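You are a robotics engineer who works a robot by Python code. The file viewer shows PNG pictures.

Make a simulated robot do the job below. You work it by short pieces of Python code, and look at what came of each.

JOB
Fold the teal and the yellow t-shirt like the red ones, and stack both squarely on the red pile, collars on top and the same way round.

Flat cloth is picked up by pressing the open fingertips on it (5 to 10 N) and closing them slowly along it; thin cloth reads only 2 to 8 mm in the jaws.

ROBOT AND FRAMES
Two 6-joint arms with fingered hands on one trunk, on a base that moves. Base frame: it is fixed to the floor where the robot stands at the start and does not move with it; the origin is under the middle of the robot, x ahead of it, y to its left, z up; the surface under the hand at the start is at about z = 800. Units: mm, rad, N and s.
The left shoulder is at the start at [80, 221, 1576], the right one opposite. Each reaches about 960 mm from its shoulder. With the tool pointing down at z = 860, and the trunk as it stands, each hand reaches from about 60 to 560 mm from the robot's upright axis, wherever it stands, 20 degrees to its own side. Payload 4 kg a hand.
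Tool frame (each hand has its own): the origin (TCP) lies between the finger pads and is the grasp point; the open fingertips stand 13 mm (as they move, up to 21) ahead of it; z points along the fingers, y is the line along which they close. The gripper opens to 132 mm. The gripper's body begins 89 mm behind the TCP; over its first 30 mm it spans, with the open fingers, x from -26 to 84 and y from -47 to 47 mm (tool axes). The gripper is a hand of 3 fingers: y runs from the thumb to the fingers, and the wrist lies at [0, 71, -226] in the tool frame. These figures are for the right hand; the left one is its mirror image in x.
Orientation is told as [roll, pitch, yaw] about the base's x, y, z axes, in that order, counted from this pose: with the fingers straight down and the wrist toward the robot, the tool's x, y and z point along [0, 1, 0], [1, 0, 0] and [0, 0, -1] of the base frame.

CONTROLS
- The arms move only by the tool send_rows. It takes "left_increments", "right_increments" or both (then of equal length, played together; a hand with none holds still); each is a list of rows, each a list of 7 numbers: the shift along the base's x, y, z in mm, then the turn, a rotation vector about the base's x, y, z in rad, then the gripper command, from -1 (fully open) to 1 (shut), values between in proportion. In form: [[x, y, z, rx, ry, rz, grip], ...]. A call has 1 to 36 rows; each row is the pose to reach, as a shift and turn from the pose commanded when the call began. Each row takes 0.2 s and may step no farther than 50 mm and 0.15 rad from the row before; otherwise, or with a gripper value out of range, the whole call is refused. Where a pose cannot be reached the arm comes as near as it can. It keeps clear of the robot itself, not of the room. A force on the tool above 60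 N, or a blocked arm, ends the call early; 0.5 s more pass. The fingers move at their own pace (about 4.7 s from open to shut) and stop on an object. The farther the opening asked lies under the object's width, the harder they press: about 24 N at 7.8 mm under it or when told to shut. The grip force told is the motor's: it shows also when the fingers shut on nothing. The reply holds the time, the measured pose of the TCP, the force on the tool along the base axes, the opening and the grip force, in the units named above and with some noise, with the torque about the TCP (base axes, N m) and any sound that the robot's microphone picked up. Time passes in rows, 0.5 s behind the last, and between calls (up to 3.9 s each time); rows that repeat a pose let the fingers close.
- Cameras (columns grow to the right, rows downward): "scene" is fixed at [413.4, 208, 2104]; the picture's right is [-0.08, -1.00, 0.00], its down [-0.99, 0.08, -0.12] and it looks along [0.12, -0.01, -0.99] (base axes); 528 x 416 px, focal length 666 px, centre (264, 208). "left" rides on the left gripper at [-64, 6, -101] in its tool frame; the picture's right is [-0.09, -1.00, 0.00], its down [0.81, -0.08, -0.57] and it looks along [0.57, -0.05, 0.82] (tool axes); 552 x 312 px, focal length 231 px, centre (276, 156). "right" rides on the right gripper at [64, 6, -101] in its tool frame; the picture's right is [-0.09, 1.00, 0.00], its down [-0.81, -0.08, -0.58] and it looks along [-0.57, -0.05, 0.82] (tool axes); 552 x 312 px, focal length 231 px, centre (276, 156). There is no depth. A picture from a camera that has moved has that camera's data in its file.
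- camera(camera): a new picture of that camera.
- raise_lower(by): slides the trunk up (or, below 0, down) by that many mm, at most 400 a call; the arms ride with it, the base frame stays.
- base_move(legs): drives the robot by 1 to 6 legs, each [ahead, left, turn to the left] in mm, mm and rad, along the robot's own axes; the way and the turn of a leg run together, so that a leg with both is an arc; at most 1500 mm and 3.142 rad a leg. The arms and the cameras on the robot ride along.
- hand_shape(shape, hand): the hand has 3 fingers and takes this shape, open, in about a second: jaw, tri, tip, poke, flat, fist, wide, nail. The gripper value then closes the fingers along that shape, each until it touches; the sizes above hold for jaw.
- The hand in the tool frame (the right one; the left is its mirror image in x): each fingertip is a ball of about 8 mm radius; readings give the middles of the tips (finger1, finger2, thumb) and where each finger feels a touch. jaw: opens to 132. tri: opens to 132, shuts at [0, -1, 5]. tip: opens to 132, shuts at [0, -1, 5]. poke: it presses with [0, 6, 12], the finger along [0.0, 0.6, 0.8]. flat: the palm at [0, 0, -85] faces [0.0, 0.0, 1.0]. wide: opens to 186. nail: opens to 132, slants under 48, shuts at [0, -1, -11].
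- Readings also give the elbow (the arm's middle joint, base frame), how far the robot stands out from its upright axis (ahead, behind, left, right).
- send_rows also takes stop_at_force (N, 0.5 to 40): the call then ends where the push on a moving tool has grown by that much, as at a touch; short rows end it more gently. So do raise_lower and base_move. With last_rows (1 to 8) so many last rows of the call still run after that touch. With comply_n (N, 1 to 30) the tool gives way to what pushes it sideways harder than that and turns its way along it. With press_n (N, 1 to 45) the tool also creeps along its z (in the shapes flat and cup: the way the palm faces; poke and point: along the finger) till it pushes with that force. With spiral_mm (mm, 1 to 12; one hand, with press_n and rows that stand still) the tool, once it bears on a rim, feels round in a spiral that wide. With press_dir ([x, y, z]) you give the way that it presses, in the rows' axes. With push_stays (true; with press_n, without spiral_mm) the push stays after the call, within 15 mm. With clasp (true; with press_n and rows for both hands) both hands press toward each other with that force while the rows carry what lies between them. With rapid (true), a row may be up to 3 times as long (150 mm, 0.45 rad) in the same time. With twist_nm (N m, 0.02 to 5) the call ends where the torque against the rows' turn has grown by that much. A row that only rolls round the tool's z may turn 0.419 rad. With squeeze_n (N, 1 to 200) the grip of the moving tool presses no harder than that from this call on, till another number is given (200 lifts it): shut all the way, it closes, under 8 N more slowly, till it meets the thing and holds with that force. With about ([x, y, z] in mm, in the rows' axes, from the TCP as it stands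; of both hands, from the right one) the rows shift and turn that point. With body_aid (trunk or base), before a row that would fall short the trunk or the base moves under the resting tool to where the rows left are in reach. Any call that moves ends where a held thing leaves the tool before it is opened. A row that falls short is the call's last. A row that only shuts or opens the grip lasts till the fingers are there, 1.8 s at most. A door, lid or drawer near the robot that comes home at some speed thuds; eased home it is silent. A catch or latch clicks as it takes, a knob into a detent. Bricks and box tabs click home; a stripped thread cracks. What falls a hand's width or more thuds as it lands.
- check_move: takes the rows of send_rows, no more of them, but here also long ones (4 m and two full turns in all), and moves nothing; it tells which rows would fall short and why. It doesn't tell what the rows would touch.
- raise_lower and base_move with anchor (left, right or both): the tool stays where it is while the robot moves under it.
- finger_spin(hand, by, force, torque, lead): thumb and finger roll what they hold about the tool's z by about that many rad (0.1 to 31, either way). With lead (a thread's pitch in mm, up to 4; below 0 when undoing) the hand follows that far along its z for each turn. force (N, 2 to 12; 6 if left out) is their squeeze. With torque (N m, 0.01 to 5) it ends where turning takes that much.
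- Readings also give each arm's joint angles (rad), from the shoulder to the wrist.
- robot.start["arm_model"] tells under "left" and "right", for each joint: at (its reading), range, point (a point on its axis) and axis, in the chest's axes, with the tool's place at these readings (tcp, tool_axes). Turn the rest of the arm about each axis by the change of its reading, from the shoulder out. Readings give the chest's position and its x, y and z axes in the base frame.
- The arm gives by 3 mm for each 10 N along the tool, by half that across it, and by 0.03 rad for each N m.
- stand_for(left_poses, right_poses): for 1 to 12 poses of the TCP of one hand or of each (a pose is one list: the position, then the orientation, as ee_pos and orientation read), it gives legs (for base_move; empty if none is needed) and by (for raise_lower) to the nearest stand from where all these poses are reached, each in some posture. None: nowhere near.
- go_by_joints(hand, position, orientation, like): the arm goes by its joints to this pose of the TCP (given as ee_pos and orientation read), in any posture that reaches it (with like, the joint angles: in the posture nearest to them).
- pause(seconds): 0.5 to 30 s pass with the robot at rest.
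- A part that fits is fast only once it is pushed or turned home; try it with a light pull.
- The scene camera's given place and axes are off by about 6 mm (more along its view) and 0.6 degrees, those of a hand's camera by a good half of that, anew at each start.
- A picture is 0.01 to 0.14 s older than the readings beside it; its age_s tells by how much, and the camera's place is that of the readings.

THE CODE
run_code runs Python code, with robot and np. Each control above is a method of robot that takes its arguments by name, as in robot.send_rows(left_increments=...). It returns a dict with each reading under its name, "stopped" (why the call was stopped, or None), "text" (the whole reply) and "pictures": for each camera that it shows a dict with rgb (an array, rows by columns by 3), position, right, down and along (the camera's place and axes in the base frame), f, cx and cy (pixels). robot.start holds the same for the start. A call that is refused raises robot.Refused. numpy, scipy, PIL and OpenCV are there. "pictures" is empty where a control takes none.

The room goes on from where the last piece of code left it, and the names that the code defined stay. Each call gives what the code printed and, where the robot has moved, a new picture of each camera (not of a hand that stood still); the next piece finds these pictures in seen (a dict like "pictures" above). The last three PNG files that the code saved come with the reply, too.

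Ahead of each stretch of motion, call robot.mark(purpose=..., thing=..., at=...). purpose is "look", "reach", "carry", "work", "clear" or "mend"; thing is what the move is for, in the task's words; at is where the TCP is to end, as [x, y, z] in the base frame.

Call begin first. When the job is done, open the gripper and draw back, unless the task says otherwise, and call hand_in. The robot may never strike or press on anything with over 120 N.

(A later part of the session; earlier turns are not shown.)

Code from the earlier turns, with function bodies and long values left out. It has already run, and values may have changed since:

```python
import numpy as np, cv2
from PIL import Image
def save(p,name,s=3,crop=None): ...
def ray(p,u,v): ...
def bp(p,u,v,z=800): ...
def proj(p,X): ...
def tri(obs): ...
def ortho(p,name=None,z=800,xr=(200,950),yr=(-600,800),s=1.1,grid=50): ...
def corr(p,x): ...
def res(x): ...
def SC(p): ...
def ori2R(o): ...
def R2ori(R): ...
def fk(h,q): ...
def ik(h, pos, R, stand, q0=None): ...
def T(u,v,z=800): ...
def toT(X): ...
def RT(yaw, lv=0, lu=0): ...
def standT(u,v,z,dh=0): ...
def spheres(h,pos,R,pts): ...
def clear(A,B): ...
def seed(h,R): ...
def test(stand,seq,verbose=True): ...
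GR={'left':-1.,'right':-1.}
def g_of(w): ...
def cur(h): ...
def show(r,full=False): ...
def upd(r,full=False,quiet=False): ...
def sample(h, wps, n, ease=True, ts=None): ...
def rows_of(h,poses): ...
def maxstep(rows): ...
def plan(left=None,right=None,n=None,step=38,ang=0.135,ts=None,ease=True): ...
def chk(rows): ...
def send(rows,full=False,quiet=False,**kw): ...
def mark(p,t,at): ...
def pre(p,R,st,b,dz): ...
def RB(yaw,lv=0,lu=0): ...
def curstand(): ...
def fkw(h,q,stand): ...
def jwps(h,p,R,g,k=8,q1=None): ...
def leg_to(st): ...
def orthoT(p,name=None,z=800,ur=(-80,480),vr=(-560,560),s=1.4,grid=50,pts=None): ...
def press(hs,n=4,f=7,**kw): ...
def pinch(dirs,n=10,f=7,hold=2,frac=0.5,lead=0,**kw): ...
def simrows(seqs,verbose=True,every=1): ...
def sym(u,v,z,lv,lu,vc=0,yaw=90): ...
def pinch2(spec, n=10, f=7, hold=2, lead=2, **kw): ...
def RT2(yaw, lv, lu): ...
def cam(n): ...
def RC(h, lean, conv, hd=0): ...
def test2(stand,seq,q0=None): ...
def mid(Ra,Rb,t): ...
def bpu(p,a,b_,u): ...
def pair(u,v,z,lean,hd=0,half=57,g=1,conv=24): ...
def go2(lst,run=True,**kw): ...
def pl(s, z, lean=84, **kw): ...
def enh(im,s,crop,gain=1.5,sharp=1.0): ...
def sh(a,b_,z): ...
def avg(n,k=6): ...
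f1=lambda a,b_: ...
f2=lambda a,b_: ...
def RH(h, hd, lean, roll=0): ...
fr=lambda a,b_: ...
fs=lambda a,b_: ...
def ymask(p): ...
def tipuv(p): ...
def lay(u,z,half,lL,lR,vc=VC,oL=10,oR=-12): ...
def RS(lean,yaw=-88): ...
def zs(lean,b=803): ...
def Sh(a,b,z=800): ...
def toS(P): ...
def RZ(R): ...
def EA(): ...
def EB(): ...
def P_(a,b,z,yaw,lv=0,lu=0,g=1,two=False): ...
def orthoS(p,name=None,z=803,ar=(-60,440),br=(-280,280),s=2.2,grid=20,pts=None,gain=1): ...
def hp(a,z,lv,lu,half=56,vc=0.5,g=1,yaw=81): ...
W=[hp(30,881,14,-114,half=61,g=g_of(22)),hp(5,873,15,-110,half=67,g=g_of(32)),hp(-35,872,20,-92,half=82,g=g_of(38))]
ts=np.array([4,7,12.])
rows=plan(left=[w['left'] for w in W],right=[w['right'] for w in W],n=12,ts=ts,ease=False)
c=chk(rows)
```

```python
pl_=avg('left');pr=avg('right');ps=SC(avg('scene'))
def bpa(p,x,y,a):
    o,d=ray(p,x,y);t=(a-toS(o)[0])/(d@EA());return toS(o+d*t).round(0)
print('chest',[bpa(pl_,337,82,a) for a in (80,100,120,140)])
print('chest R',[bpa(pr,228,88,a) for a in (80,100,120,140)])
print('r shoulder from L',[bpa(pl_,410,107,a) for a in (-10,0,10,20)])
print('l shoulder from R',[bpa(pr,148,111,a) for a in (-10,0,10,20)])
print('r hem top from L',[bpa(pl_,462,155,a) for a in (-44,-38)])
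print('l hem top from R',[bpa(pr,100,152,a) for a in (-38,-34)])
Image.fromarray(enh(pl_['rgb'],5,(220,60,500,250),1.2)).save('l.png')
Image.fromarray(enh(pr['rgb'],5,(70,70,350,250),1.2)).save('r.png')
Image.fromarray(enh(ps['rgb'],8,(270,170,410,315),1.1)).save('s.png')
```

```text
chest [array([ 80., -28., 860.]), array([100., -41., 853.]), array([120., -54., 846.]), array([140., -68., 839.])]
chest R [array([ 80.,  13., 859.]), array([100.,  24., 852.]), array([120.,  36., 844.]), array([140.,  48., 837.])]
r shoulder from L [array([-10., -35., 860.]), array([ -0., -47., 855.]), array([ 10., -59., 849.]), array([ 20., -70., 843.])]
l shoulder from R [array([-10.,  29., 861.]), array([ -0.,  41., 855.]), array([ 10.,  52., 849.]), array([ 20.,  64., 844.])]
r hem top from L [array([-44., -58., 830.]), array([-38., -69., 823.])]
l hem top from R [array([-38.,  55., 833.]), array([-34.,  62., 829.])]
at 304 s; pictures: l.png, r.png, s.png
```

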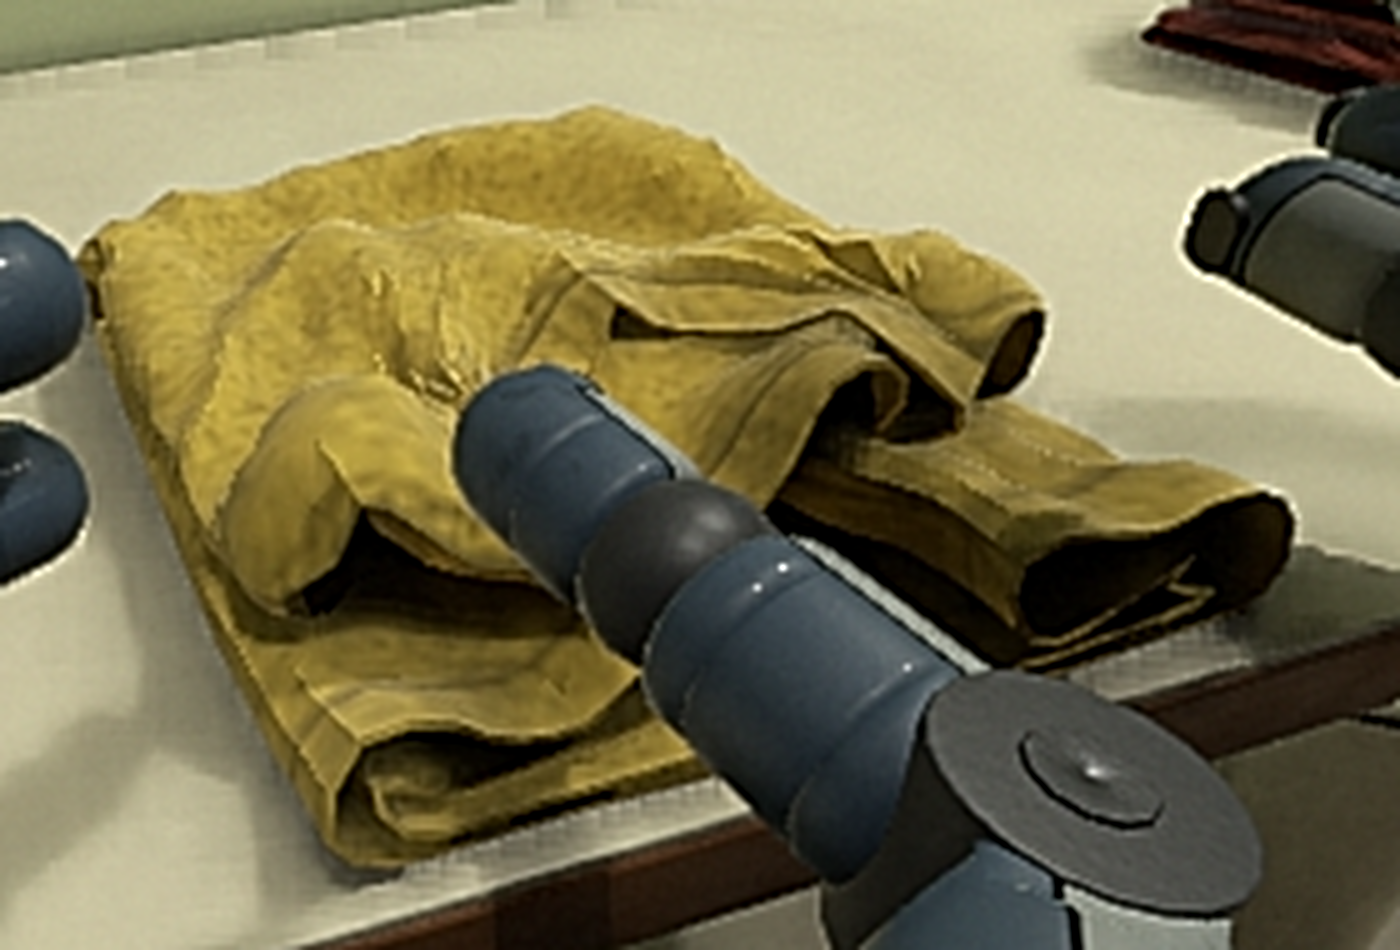

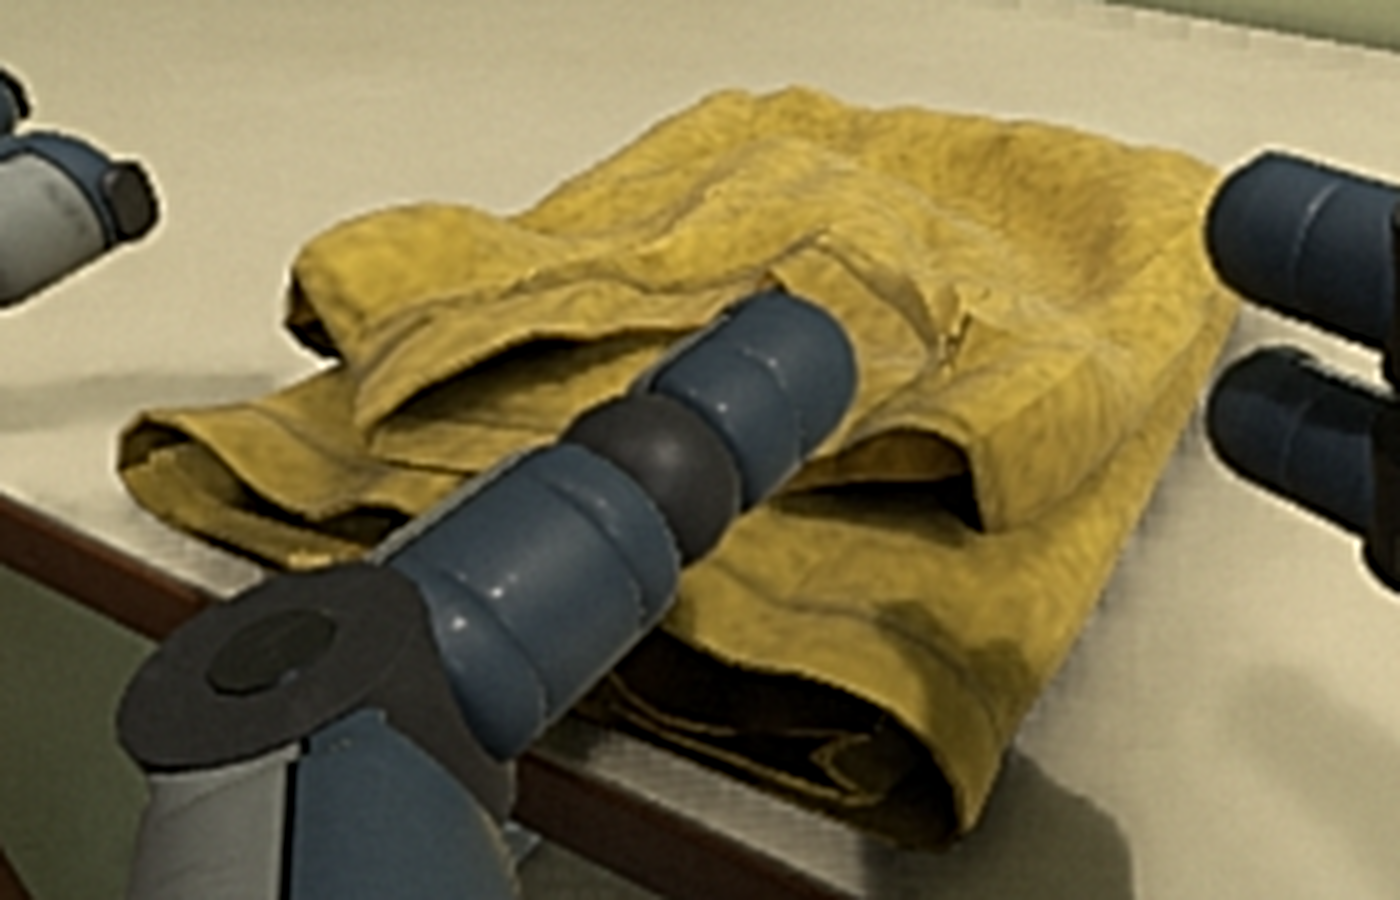

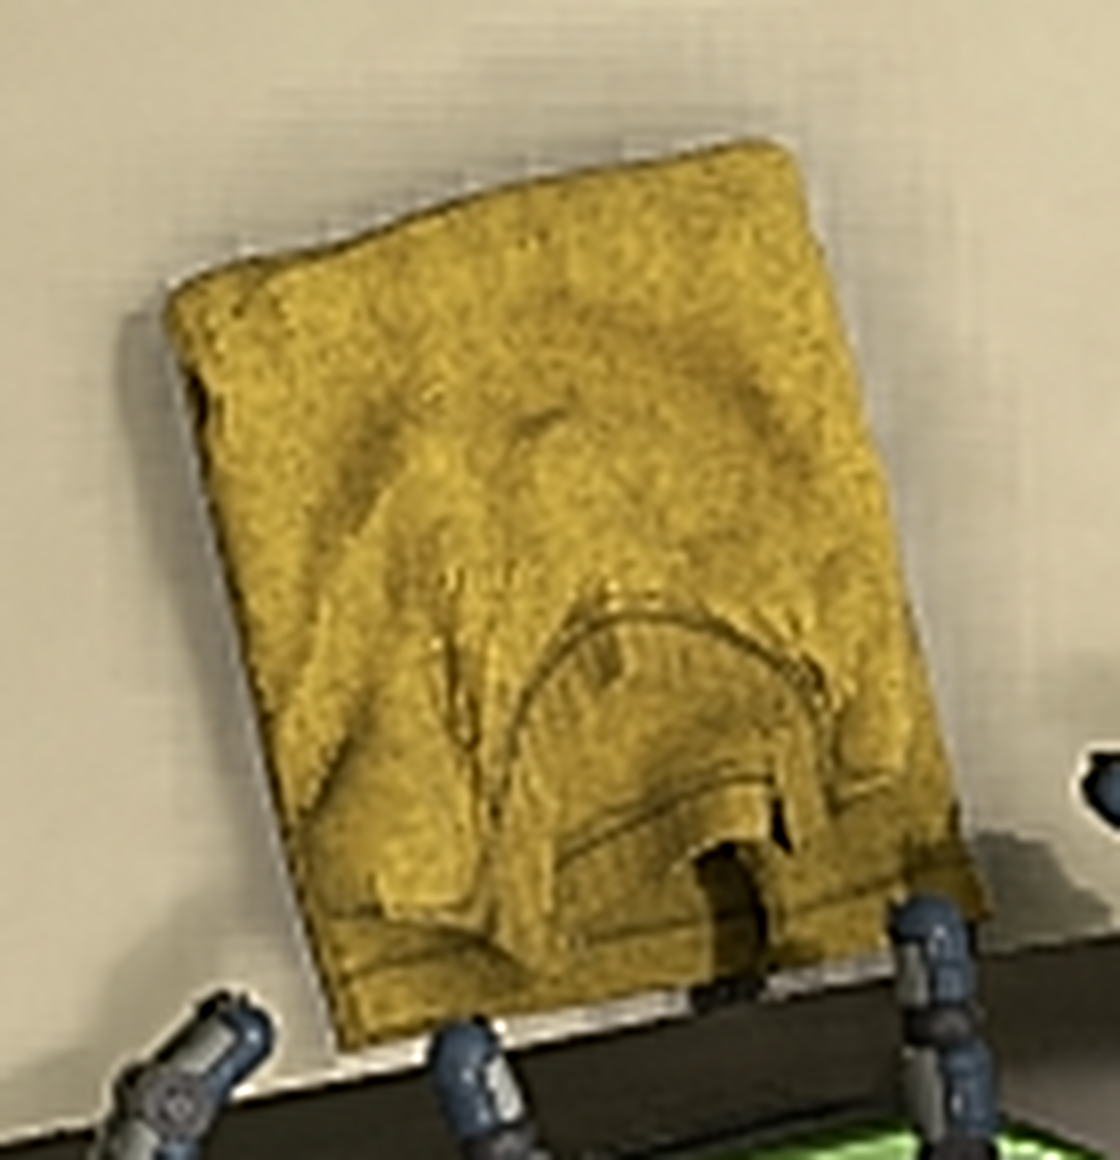

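```python
mark('reach','yellow t-shirt, to turn it round',T(33,20,860))
r=upd(robot.raise_lower(by=100),quiet=True)
st=standT(-500,-230,1480);print(leg_to(st))
r=upd(robot.base_move(legs=[leg_to(st)]))
p=SC(avg('scene'));orthoT(p,'s.png',ur=(-160,260),vr=(-460,160),s=2.3,z=820,grid=20)
gL=g_of(94)
wl=[(T(-120,-105,985),RT2(84,22,-62),g_of(55)),(T(-30,-35,955),RT2(89,10,-25),g_of(78)),(T(28,15,895),RT2(92,1,-3),g_of(92)),(T(33,19,865),RT(92.6),gL)]
Rr0=cur('right')[1];Rr1=RC('right',72,23)
wr=[(T(-172,-298,968),mid(Rr0,Rr1,0.25),g_of(42)),(T(-160,-295,950),mid(Rr0,Rr1,0.6),g_of(50)),(T(-148,-292,925),mid(Rr0,Rr1,0.92),g_of(58)),(T(-146,-290,915),Rr1,g_of(60))]
ts=np.array([5,11,16,19.])
simrows([{'left':a,'right':b} for a,b in zip(sample('left',wl,20,True,ts),sample('right',wr,20,True,ts))],every=2)
rows=plan(left=wl,right=wr,n=20,ts=ts);print({h:maxstep(v) for h,v in rows.items()})
c=chk(rows)
```

```text
[-151.69530852992267, -222.38255268949226, -0.06228024488034023]
t 308.6 stopped None base [-42.4, -240.1, 0.113] chest z 1480.1
  left T [-180.4 -148.1  971.6] ori [-1.607, -0.171, 1.342] F [4.3, -0.8, -0.9] w 37.8 gf 0.0 q [-0.   -0.74  1.79  1.78 -1.06 -0.7 ]
  right T [-178.5 -312.   972.4] ori [1.611, -0.162, -1.11] F [-1.1, 2.8, -4.5] w 36.9 gf 0.1 q [ 0.15 -0.73  1.79  1.69 -1.2  -0.67]
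0  l e=0 q=[ 0.1  -0.74  1.81  1.71 -1.15 -0.66] wall=611 wr=[-368.   -6.  979.] r e=0 q=[ 0.08 -0.74  1.79  1.73 -1.14 -0.69] wall=610 wr=[-365. -457.  976.] clr 128
2  l e=0 q=[ 0.22 -0.74  1.9   1.55 -1.25 -0.4 ] wall=598 wr=[-352.    5. 1008.] r e=0 q=[ 0.03 -0.75  1.83  1.67 -1.07 -0.69] wall=609 wr=[-361. -454.  985.] clr 134
4  l e=0 q=[ 0.33 -0.68  2.03  1.36 -1.41  0.02] wall=571 wr=[-311.   28. 1053.] r e=0 q=[-0.06 -0.76  1.88  1.55 -0.94 -0.66] wall=606 wr=[-355. -449. 1001.] clr 148
6  l e=0 q=[ 0.34 -0.56  2.1   1.23 -1.5   0.46] wall=539 wr=[-259.   48. 1095.] r e=0 q=[-0.13 -0.76  1.94  1.36 -0.84 -0.6 ] wall=603 wr=[-349. -443. 1018.] clr 172
8  l e=0 q=[ 0.3  -0.39  2.09  1.08 -1.55  0.87] wall=502 wr=[-198.   60. 1127.] r e=0 q=[-0.22 -0.76  1.99  1.1  -0.74 -0.47] wall=598 wr=[-342. -435. 1034.] clr 203
10  l e=0 q=[ 0.27 -0.19  1.99  0.96 -1.65  1.2 ] wall=453 wr=[-127.   72. 1144.] r e=0 q=[-0.33 -0.75  2.03  0.78 -0.66 -0.26] wall=593 wr=[-335. -424. 1045.] clr 236
12  l e=0 q=[ 0.25 -0.01  1.8   0.85 -1.72  1.35] wall=398 wr=[ -60.   85. 1142.] r e=0 q=[-0.48 -0.73  2.04  0.36 -0.66  0.04] wall=586 wr=[-329. -406. 1053.] clr 257
14  l e=0 q=[ 0.23  0.15  1.55  0.75 -1.74  1.44] wall=351 wr=[   2.   91. 1123.] r e=0 q=[-0.62 -0.69  2.04 -0.01 -0.74  0.31] wall=581 wr=[-324. -385. 1056.] clr 257
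16  l e=0 q=[ 0.22  0.21  1.42  0.7  -1.72  1.45] wall=337 wr=[  24.   90. 1103.] r e=0 q=[-0.7  -0.66  2.02 -0.17 -0.81  0.41] wall=579 wr=[-323. -372. 1054.] clr 262
18  l e=0 q=[ 0.21  0.22  1.36  0.69 -1.7   1.45] wall=334 wr=[  29.   90. 1092.] r e=0 q=[-0.73 -0.65  2.02 -0.23 -0.84  0.45] wall=578 wr=[-323. -366. 1052.] clr 264
{'left': (np.float64(26.798450630047316), np.float64(0.13964189394695561)), 'right': (np.float64(7.372686998255), np.float64(0.11024905493949103))}
rows [20, 20] check: left hand would fall short: row 4, 5, 6, 7, 8, 9, 10, 11, 12, 13, 14, 15, 16, 17, 18, 19, 20 (row 4: the arm would meet the robot's body; short by 13.0 mm and 0.105 rad; another posture of the arm reaches the last pose; with body_aid the robot looks for a place from which the rows are in reach)
left fingertips at the last pose, as now bent (base frame): [[472.0, 96.0, 860.0], [449.0, 92.0, 860.0], [469.0, 39.0, 861.0]]
right fingertips at the last pose, as now bent (base frame): [[325.0, -242.0, 939.0], [336.0, -263.0, 939.0], [315.0, -261.0, 887.0]]
at 309 s; pictures: scene, right, left, s.png
```

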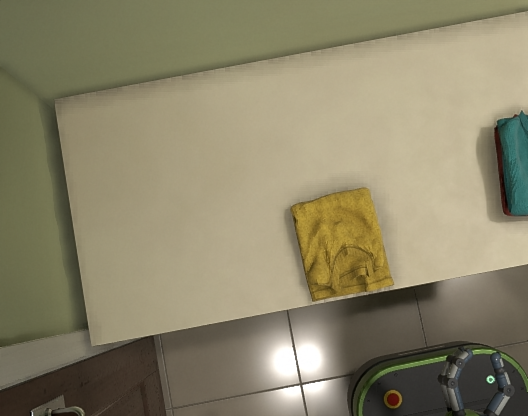

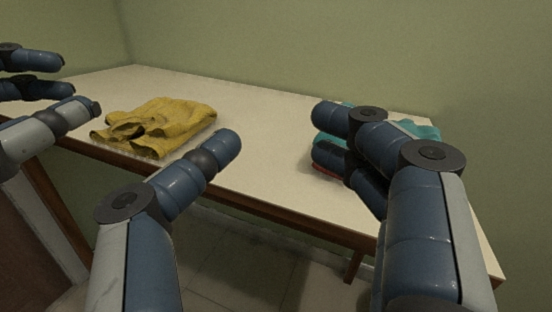

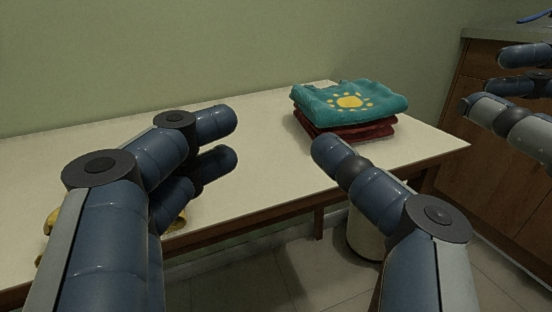

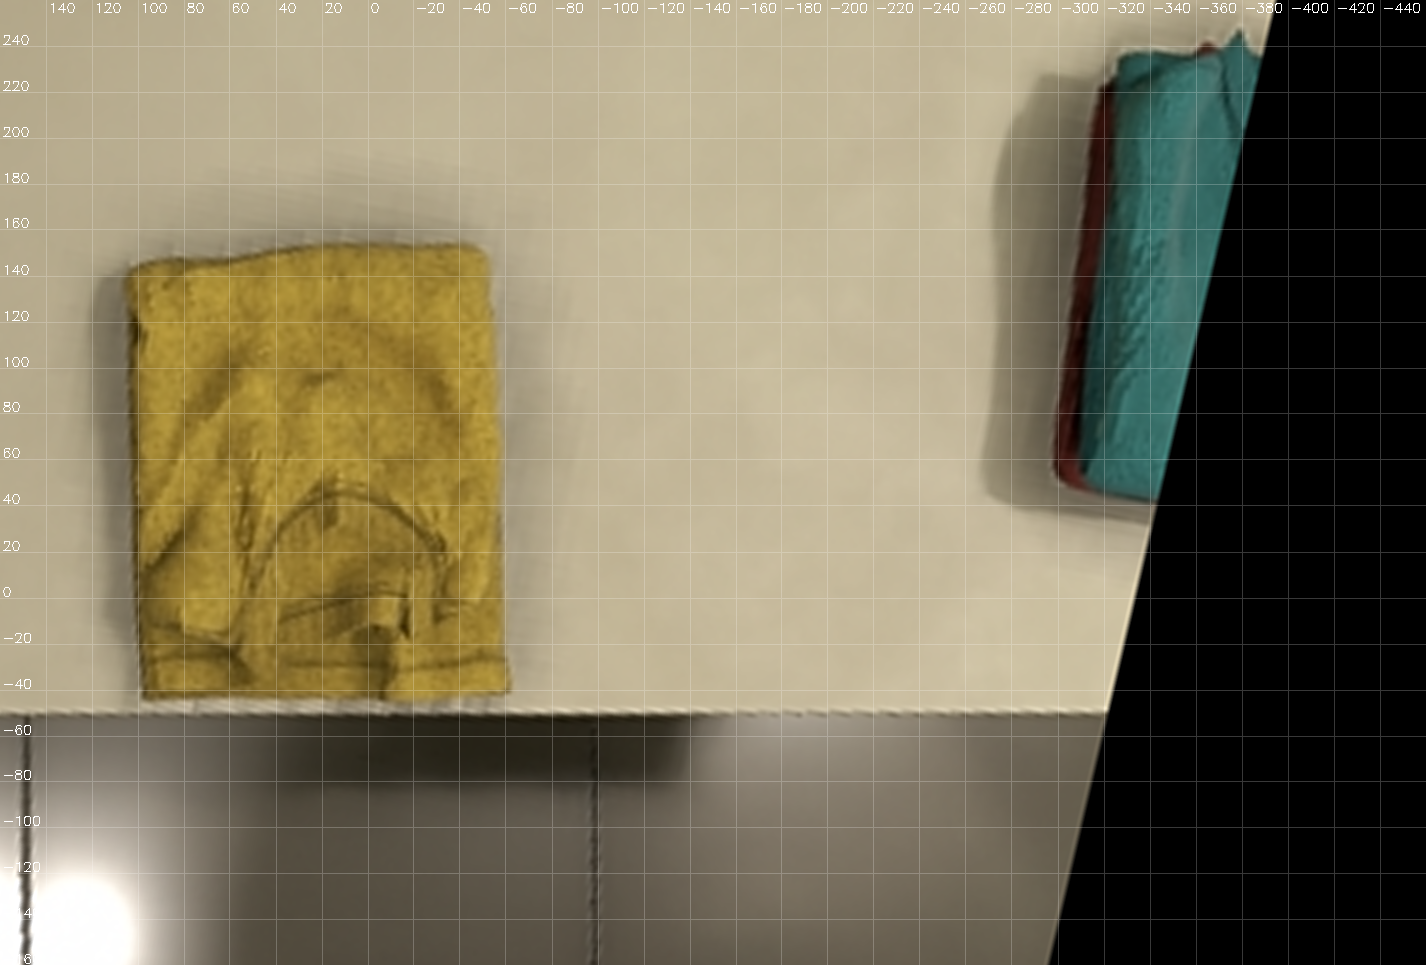

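```python
wl=[(T(-95,-150,985),RT2(84,18,-66),g_of(55)),(T(-15,-70,955),RT2(89,9,-27),g_of(78)),(T(27,10,895),RT2(92,1,-3),g_of(92)),(T(31,20,868),RT(92.3),gL)]
rows=plan(left=wl,right=wr,n=21,ts=ts);print({h:maxstep(v) for h,v in rows.items()})
c=chk(rows)
if 'short' not in c['text']:
    send(rows)
    save(avg('left'),'l.png',2)
```

```text
{'left': (np.float64(28.86180915977715), np.float64(0.13620001845610616)), 'right': (np.float64(6.9652054959432395), np.float64(0.10499909994237262))}
rows [21, 21] check: every row is in reach
left fingertips at the last pose, as now bent (base frame): [[470.0, 96.0, 863.0], [447.0, 93.0, 863.0], [466.0, 40.0, 864.0]]
right fingertips at the last pose, as now bent (base frame): [[325.0, -242.0, 939.0], [336.0, -263.0, 939.0], [315.0, -261.0, 887.0]]
t 314.0 stopped None base [-42.3, -240.0, 0.113] chest z 1480.1
  left T [ 31.5  20.2 867.5] ori [-0.004, 0.005, 1.716] F [1.2, -0.8, 0.1] w 93.6 gf 0.1 q [ 0.21  0.22  1.38  0.7  -1.7   1.45]
  right T [-144.9 -289.   915.2] ori [0.005, -1.258, 0.496] F [-0.5, 3.1, -3.2] w 58.8 gf 0.1 q [-0.7  -0.65  2.02 -0.22 -0.84  0.42]
   left joints allow a turn about the tool's z of : [0.524, -1.396]
   right joints allow a turn about the tool's z of : [2.618, -3.142]
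at 314 s; pictures: scene, right, left, l.png
```

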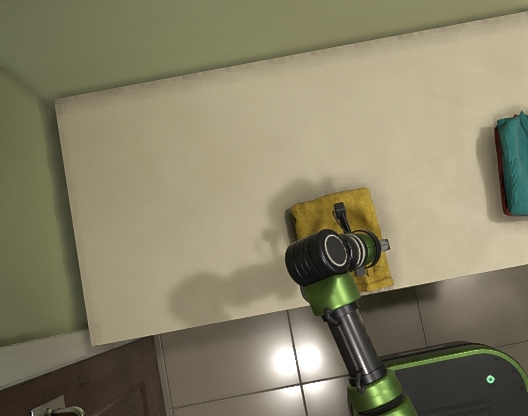

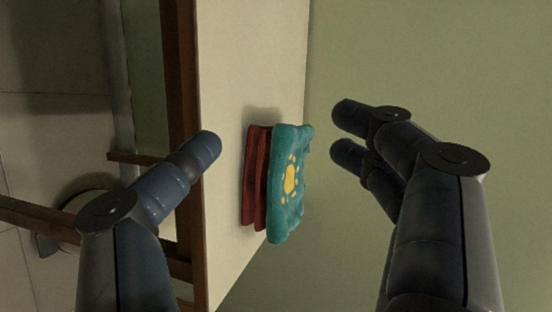

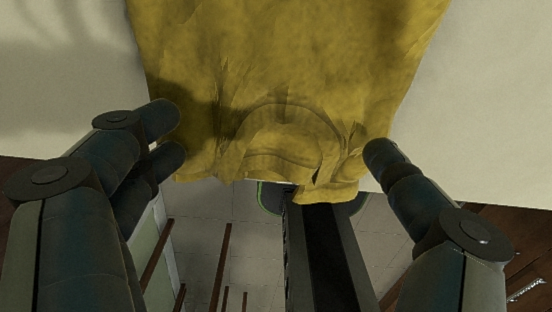

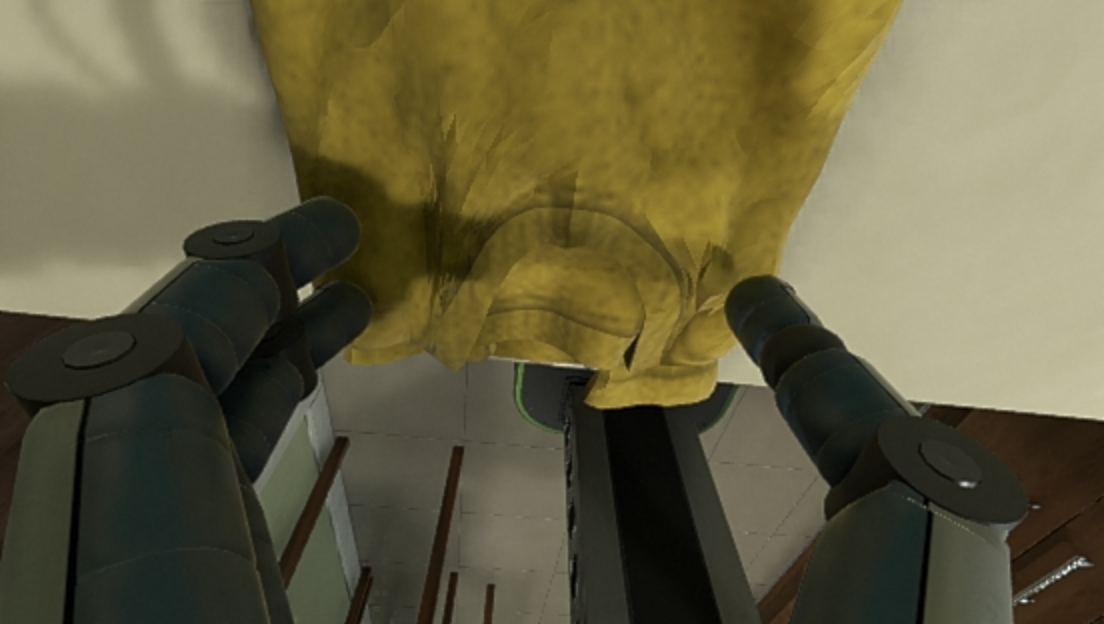

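```python
r=send(plan(left=[(T(31,20,828),RT(92.3),g_of(99))],n=5),quiet=True)
r=press(['left'],5,4)
z0=cur('left')[0][2];g=GR['left']
mark('work','yellow t-shirt, turn it round',T(66,-6,z0))
rows=plan(left=[(T(50,14,z0),RT(72),g),(T(66,-6,z0),RT(35),g)],n=11)
c=chk(rows)
if 'short' not in c['text']: r=send(rows,press_n=4)
p=SC(avg('scene'));orthoT(p,'s.png',ur=(-160,260),vr=(-400,160),s=2.3,z=820,grid=20);None
```

```text
t 316.9 stopped None base [-42.3, -240.0, 0.113] chest z 1480.2
  left T [ 31.   20.6 823.3] ori [0.003, -0.005, 1.716] F [1.0, -0.8, 2.5] w 98.7 gf 0.0 q [ 0.2   0.24  1.22  0.68 -1.6   1.37]
  right T [-145.  -289.2  914.6] ori [0.005, -1.257, 0.496] F [-0.2, 3.0, -3.7] w 58.8 gf 0.1 q [-0.7  -0.65  2.02 -0.22 -0.84  0.42]
   left_mean force : [0.97, -0.89, 1.18]
   right_mean force : [-0.34, 2.89, -3.39]
   left joints allow a turn about the tool's z of : [1.047, -1.396]
rows [11] check: every row is in reach
left fingertips at the last pose, as now bent (base frame): [[550.0, 73.0, 818.0], [535.0, 91.0, 818.0], [455.0, 6.0, 819.0]]
t 319.7 stopped None base [-42.3, -240.0, 0.113] chest z 1480.2
  left T [ 66.   -5.8 821.8] ori [0.002, -0.004, 0.719] F [-0.2, 0.3, 3.6] w 97.5 gf 0.1 q [ 0.07  0.56  0.72  0.35 -1.88  0.55]
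  right T [-145.1 -289.2  914.7] ori [0.005, -1.257, 0.496] F [-0.4, 3.0, -3.6] w 58.8 gf 0.0 q [-0.71 -0.65  2.02 -0.22 -0.84  0.42]
   left joints allow a turn about the tool's z of : [3.665, -2.443]
at 320 s; pictures: scene, left, s.png
```

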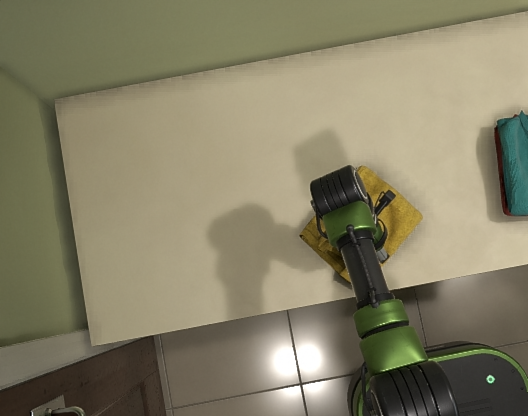

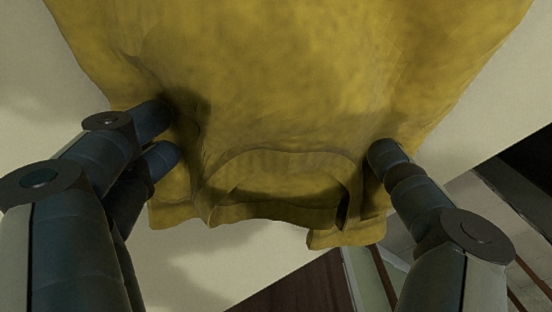

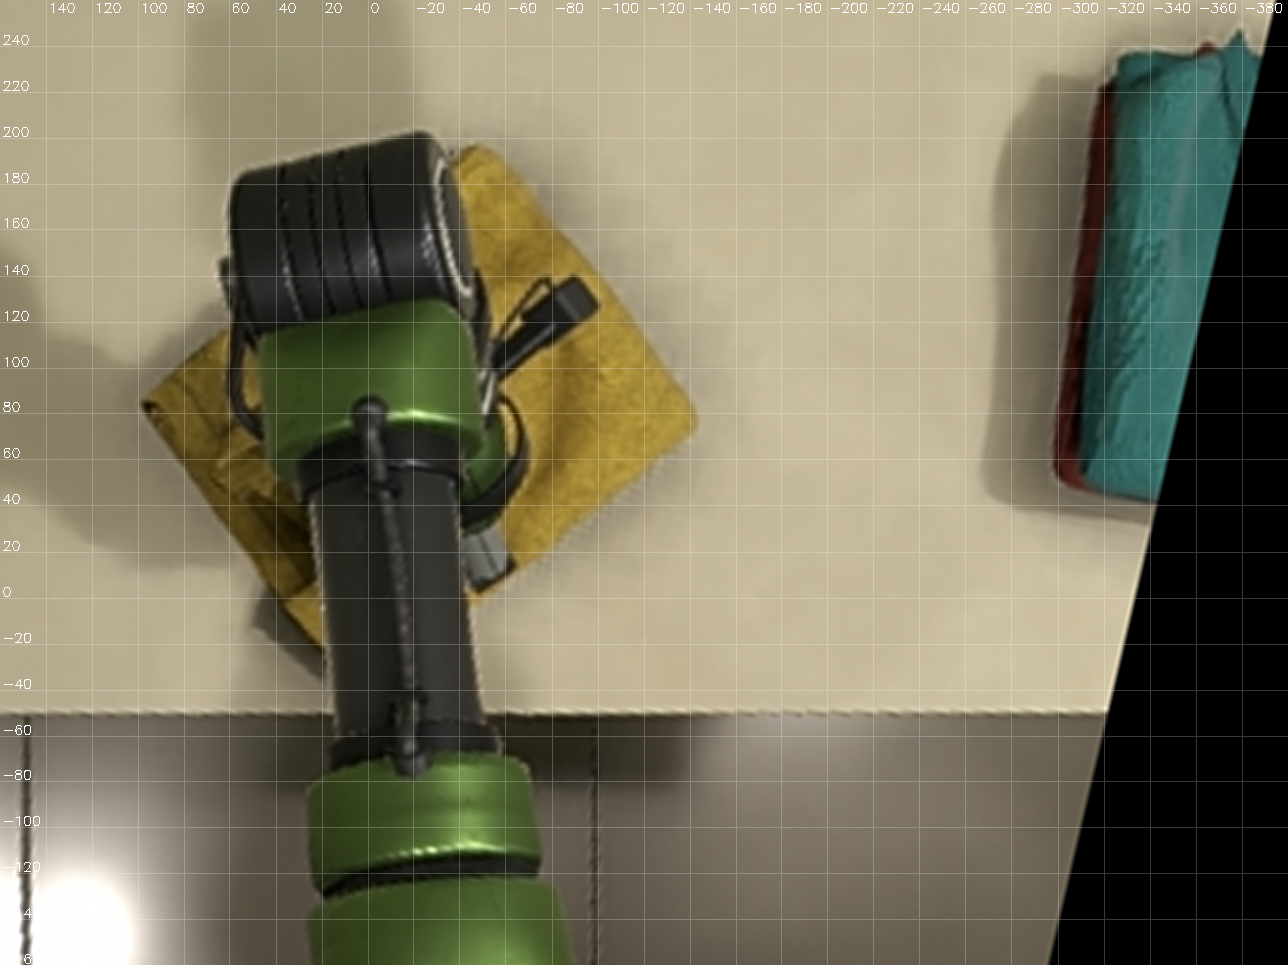

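```python
z0=cur('left')[0][2];g=GR['left']
mark('work','yellow t-shirt, turn it round',T(17,-170,z0))
wl=[(T(u,v,z0),RT(y),g) for u,v,y in[(72,-32,0),(70,-60,-30),(60,-98,-60),(40,-145,-85),(17,-170,-92)]]
rows=plan(left=wl,n=24)
print(maxstep(rows['left']))
c=chk(rows)
if 'short' not in c['text']: r=send(rows,press_n=3.5)
p=SC(avg('scene'));orthoT(p,'s.png',ur=(-160,260),vr=(-400,40),s=2.6,z=820,grid=20)
save(avg('left'),'l.png',2)
```

```text
(np.float64(16.07361067172381), np.float64(0.11562515210724589))
rows [24] check: every row is in reach
left fingertips at the last pose, as now bent (base frame): [[460.0, -181.0, 816.0], [484.0, -180.0, 815.0], [464.0, -66.0, 817.0]]
t 325.2 stopped None base [-42.3, -240.0, 0.113] chest z 1480.2
  left T [  17.3 -170.1  822.1] ori [-0.005, 0.009, -1.506] F [1.5, 1.0, 4.4] w 101.1 gf 5.4 q [-0.5   0.36  1.04 -0.63 -1.73 -1.12]
  right T [-145.  -289.5  914.6] ori [0.007, -1.257, 0.494] F [-0.3, 2.7, -3.6] w 58.8 gf 0.0 q [-0.7  -0.65  2.02 -0.22 -0.84  0.42]
   left joints allow a turn about the tool's z of : [1.745, -4.189]
at 325 s; pictures: scene, left, s.png, l.png
```

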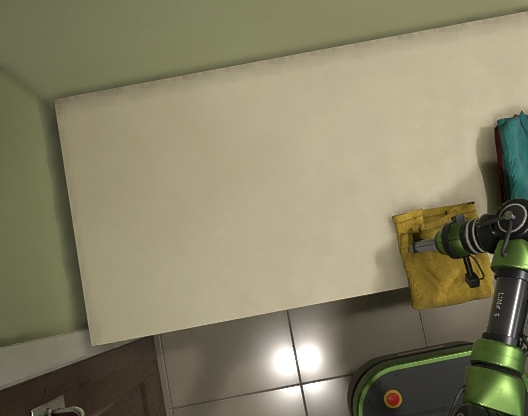

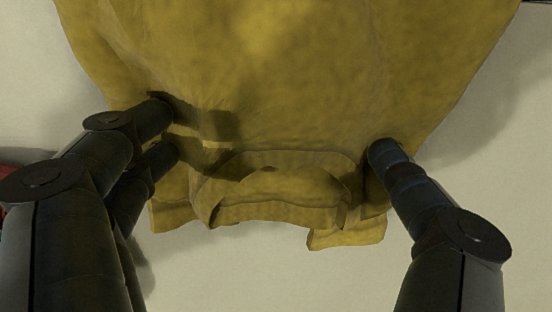

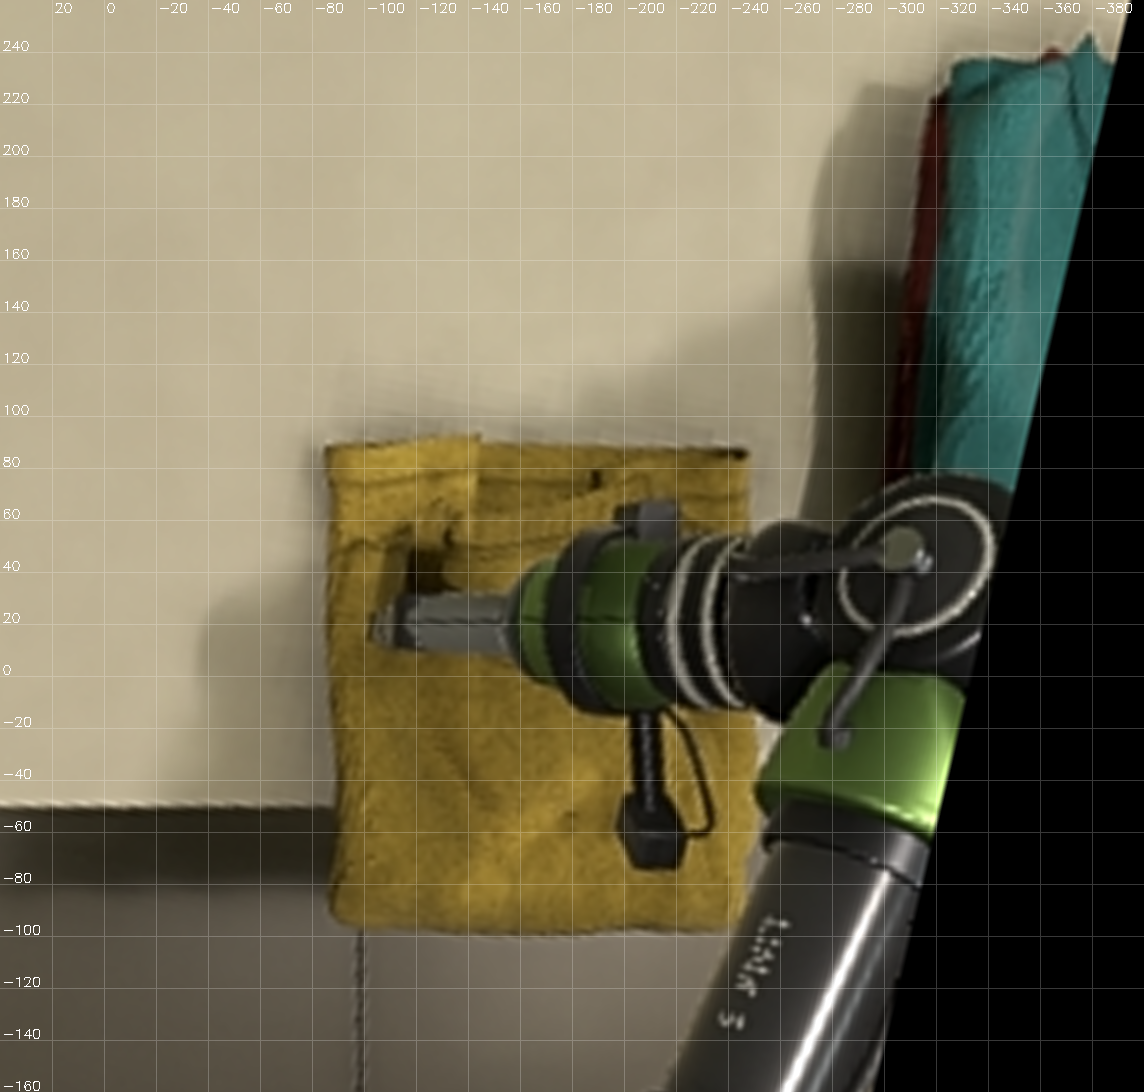

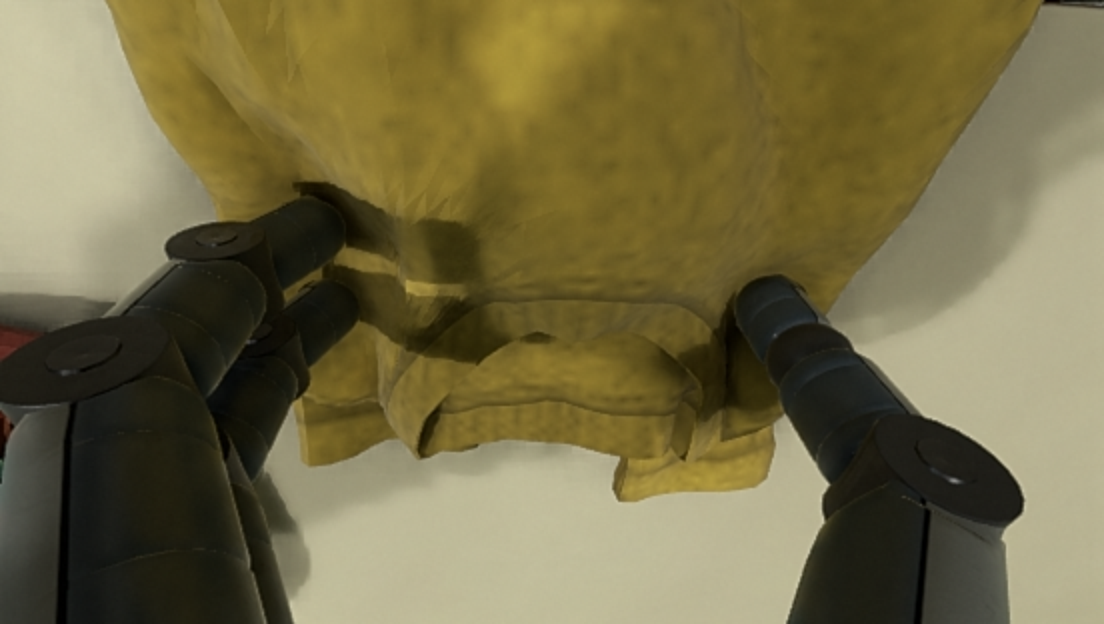

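```python
VCY=-167.5
Ra=cur('left')[1];Rb=RC('left',75,25)
wl=[(T(14,-169,875),mid(Ra,Rb,0.06),g_of(100)),(T(-55,-140,912),mid(Ra,Rb,0.45),g_of(85)),(T(-130,-118,884),mid(Ra,Rb,0.85),g_of(70)),(T(-142,VCY+54,824),Rb,g_of(68))]
Rr=RC('right',75,25)
wr=[(T(-145,-284,905),mid(cur('right')[1],Rr,0.1),g_of(60)),(T(-145,-268,870),mid(cur('right')[1],Rr,0.5),g_of(62)),(T(-144,-238,837),mid(cur('right')[1],Rr,0.9),g_of(66)),(T(-142,VCY-54,824),Rr,g_of(68))]
ts=np.array([2.8,8,13.5,17.])
seq=[{'left':a,'right':b_} for a,b_ in zip(sample('left',wl,20,True,ts),sample('right',wr,20,True,ts))]
simrows(seq,every=2);simrows([seq[-1]]) if False else None
rows=plan(left=wl,right=wr,ts=ts)
print([maxstep(v) for v in rows.values()])
c=chk(rows)
```

```text
0  l e=0 q=[-0.49  0.35  1.07 -0.63 -1.73 -1.13] wall=387 wr=[  15. -242. 1050.] r e=0 q=[-0.74 -0.65  2.01 -0.24 -0.85  0.47] wall=577 wr=[-323. -364. 1051.] clr 114
2  l e=0 q=[-0.48  0.31  1.19 -0.62 -1.79 -1.15] wall=390 wr=[  12. -236. 1076.] r e=0 q=[-0.75 -0.64  2.   -0.25 -0.84  0.48] wall=577 wr=[-323. -362. 1048.] clr 117
4  l e=0 q=[-0.46  0.24  1.39 -0.57 -1.86 -1.15] wall=399 wr=[   1. -218. 1110.] r e=0 q=[-0.77 -0.63  1.96 -0.27 -0.82  0.51] wall=577 wr=[-323. -359. 1039.] clr 126
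6  l e=0 q=[-0.4   0.07  1.68 -0.42 -1.85 -1.02] wall=436 wr=[ -45. -166. 1134.] r e=0 q=[-0.8  -0.61  1.91 -0.3  -0.79  0.55] wall=577 wr=[-324. -355. 1023.] clr 132
8  l e=0 q=[-0.33 -0.13  1.91 -0.27 -1.75 -0.86] wall=479 wr=[-109. -116. 1138.] r e=0 q=[-0.83 -0.58  1.84 -0.33 -0.75  0.61] wall=577 wr=[-324. -349. 1006.] clr 129
10  l e=0 q=[-0.26 -0.33  2.02 -0.13 -1.54 -0.7 ] wall=511 wr=[-172.  -77. 1119.] r e=0 q=[-0.87 -0.55  1.78 -0.37 -0.72  0.67] wall=577 wr=[-325. -341.  990.] clr 116
12  l e=0 q=[-0.2  -0.52  2.04  0.   -1.23 -0.57] wall=544 wr=[-238.  -48. 1084.] r e=0 q=[-0.91 -0.51  1.71 -0.42 -0.7   0.75] wall=577 wr=[-325. -330.  976.] clr 97
14  l e=0 q=[-0.17 -0.62  1.96  0.13 -0.9  -0.5 ] wall=564 wr=[-287.  -33. 1038.] r e=0 q=[-0.95 -0.48  1.65 -0.46 -0.69  0.81] wall=576 wr=[-324. -320.  963.] clr 72
16  l e=0 q=[-0.17 -0.63  1.8   0.23 -0.65 -0.49] wall=572 wr=[-312.  -29.  988.] r e=0 q=[-0.98 -0.45  1.61 -0.49 -0.69  0.86] wall=575 wr=[-324. -311.  955.] clr 48
18  l e=0 q=[-0.18 -0.6   1.68  0.31 -0.51 -0.49] wall=574 wr=[-322.  -29.  955.] r e=0 q=[-0.99 -0.43  1.58 -0.5  -0.68  0.88] wall=574 wr=[-323. -306.  951.] clr 37
[(np.float64(19.422025752091162), np.float64(0.12955142792573812)), (np.float64(8.751188742679512), np.float64(0.005124586345220705))]
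rows [21, 21] check: every row is in reach
left fingertips at the last pose, as now bent (base frame): [[318.0, -101.0, 877.0], [327.0, -79.0, 877.0], [294.0, -81.0, 764.0]]
right fingertips at the last pose, as now bent (base frame): [[321.0, -173.0, 859.0], [333.0, -193.0, 859.0], [310.0, -194.0, 785.0]]
at 325 s; pictures: scene
```

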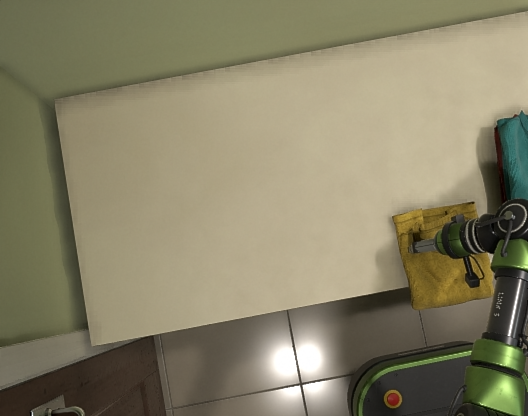

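```python
mark('reach','yellow t-shirt, folded edge',T(-142,VCY+54,824))
r=send(rows)
p=SC(avg('scene'));orthoT(p,'s.png',ur=(-200,160),vr=(-340,0),s=3,z=820,grid=20)
L=avg('left');Rr_=avg('right');save(L,'l.png',3);save(Rr_,'r.png',3)
```

```text
t 330.1 stopped None base [-42.3, -240.0, 0.113] chest z 1480.1
  left T [-142.7 -113.7  823.2] ori [0.004, -1.312, -0.332] F [2.9, 0.0, -0.6] w 68.4 gf 0.1 q [-0.24 -0.59  1.66  0.26 -0.48 -0.4 ]
  right T [-142.7 -220.9  824.4] ori [-0.024, -1.309, 0.567] F [-1.1, 2.8, -4.4] w 66.6 gf 0.1 q [-0.96 -0.44  1.59 -0.49 -0.67  0.84]
   left joints allow a turn about the tool's z of : [0.0, -0.873]
   right joints allow a turn about the tool's z of : [0.524, -3.316]
at 330 s; pictures: scene, right, left, s.png, l.png, r.png
```

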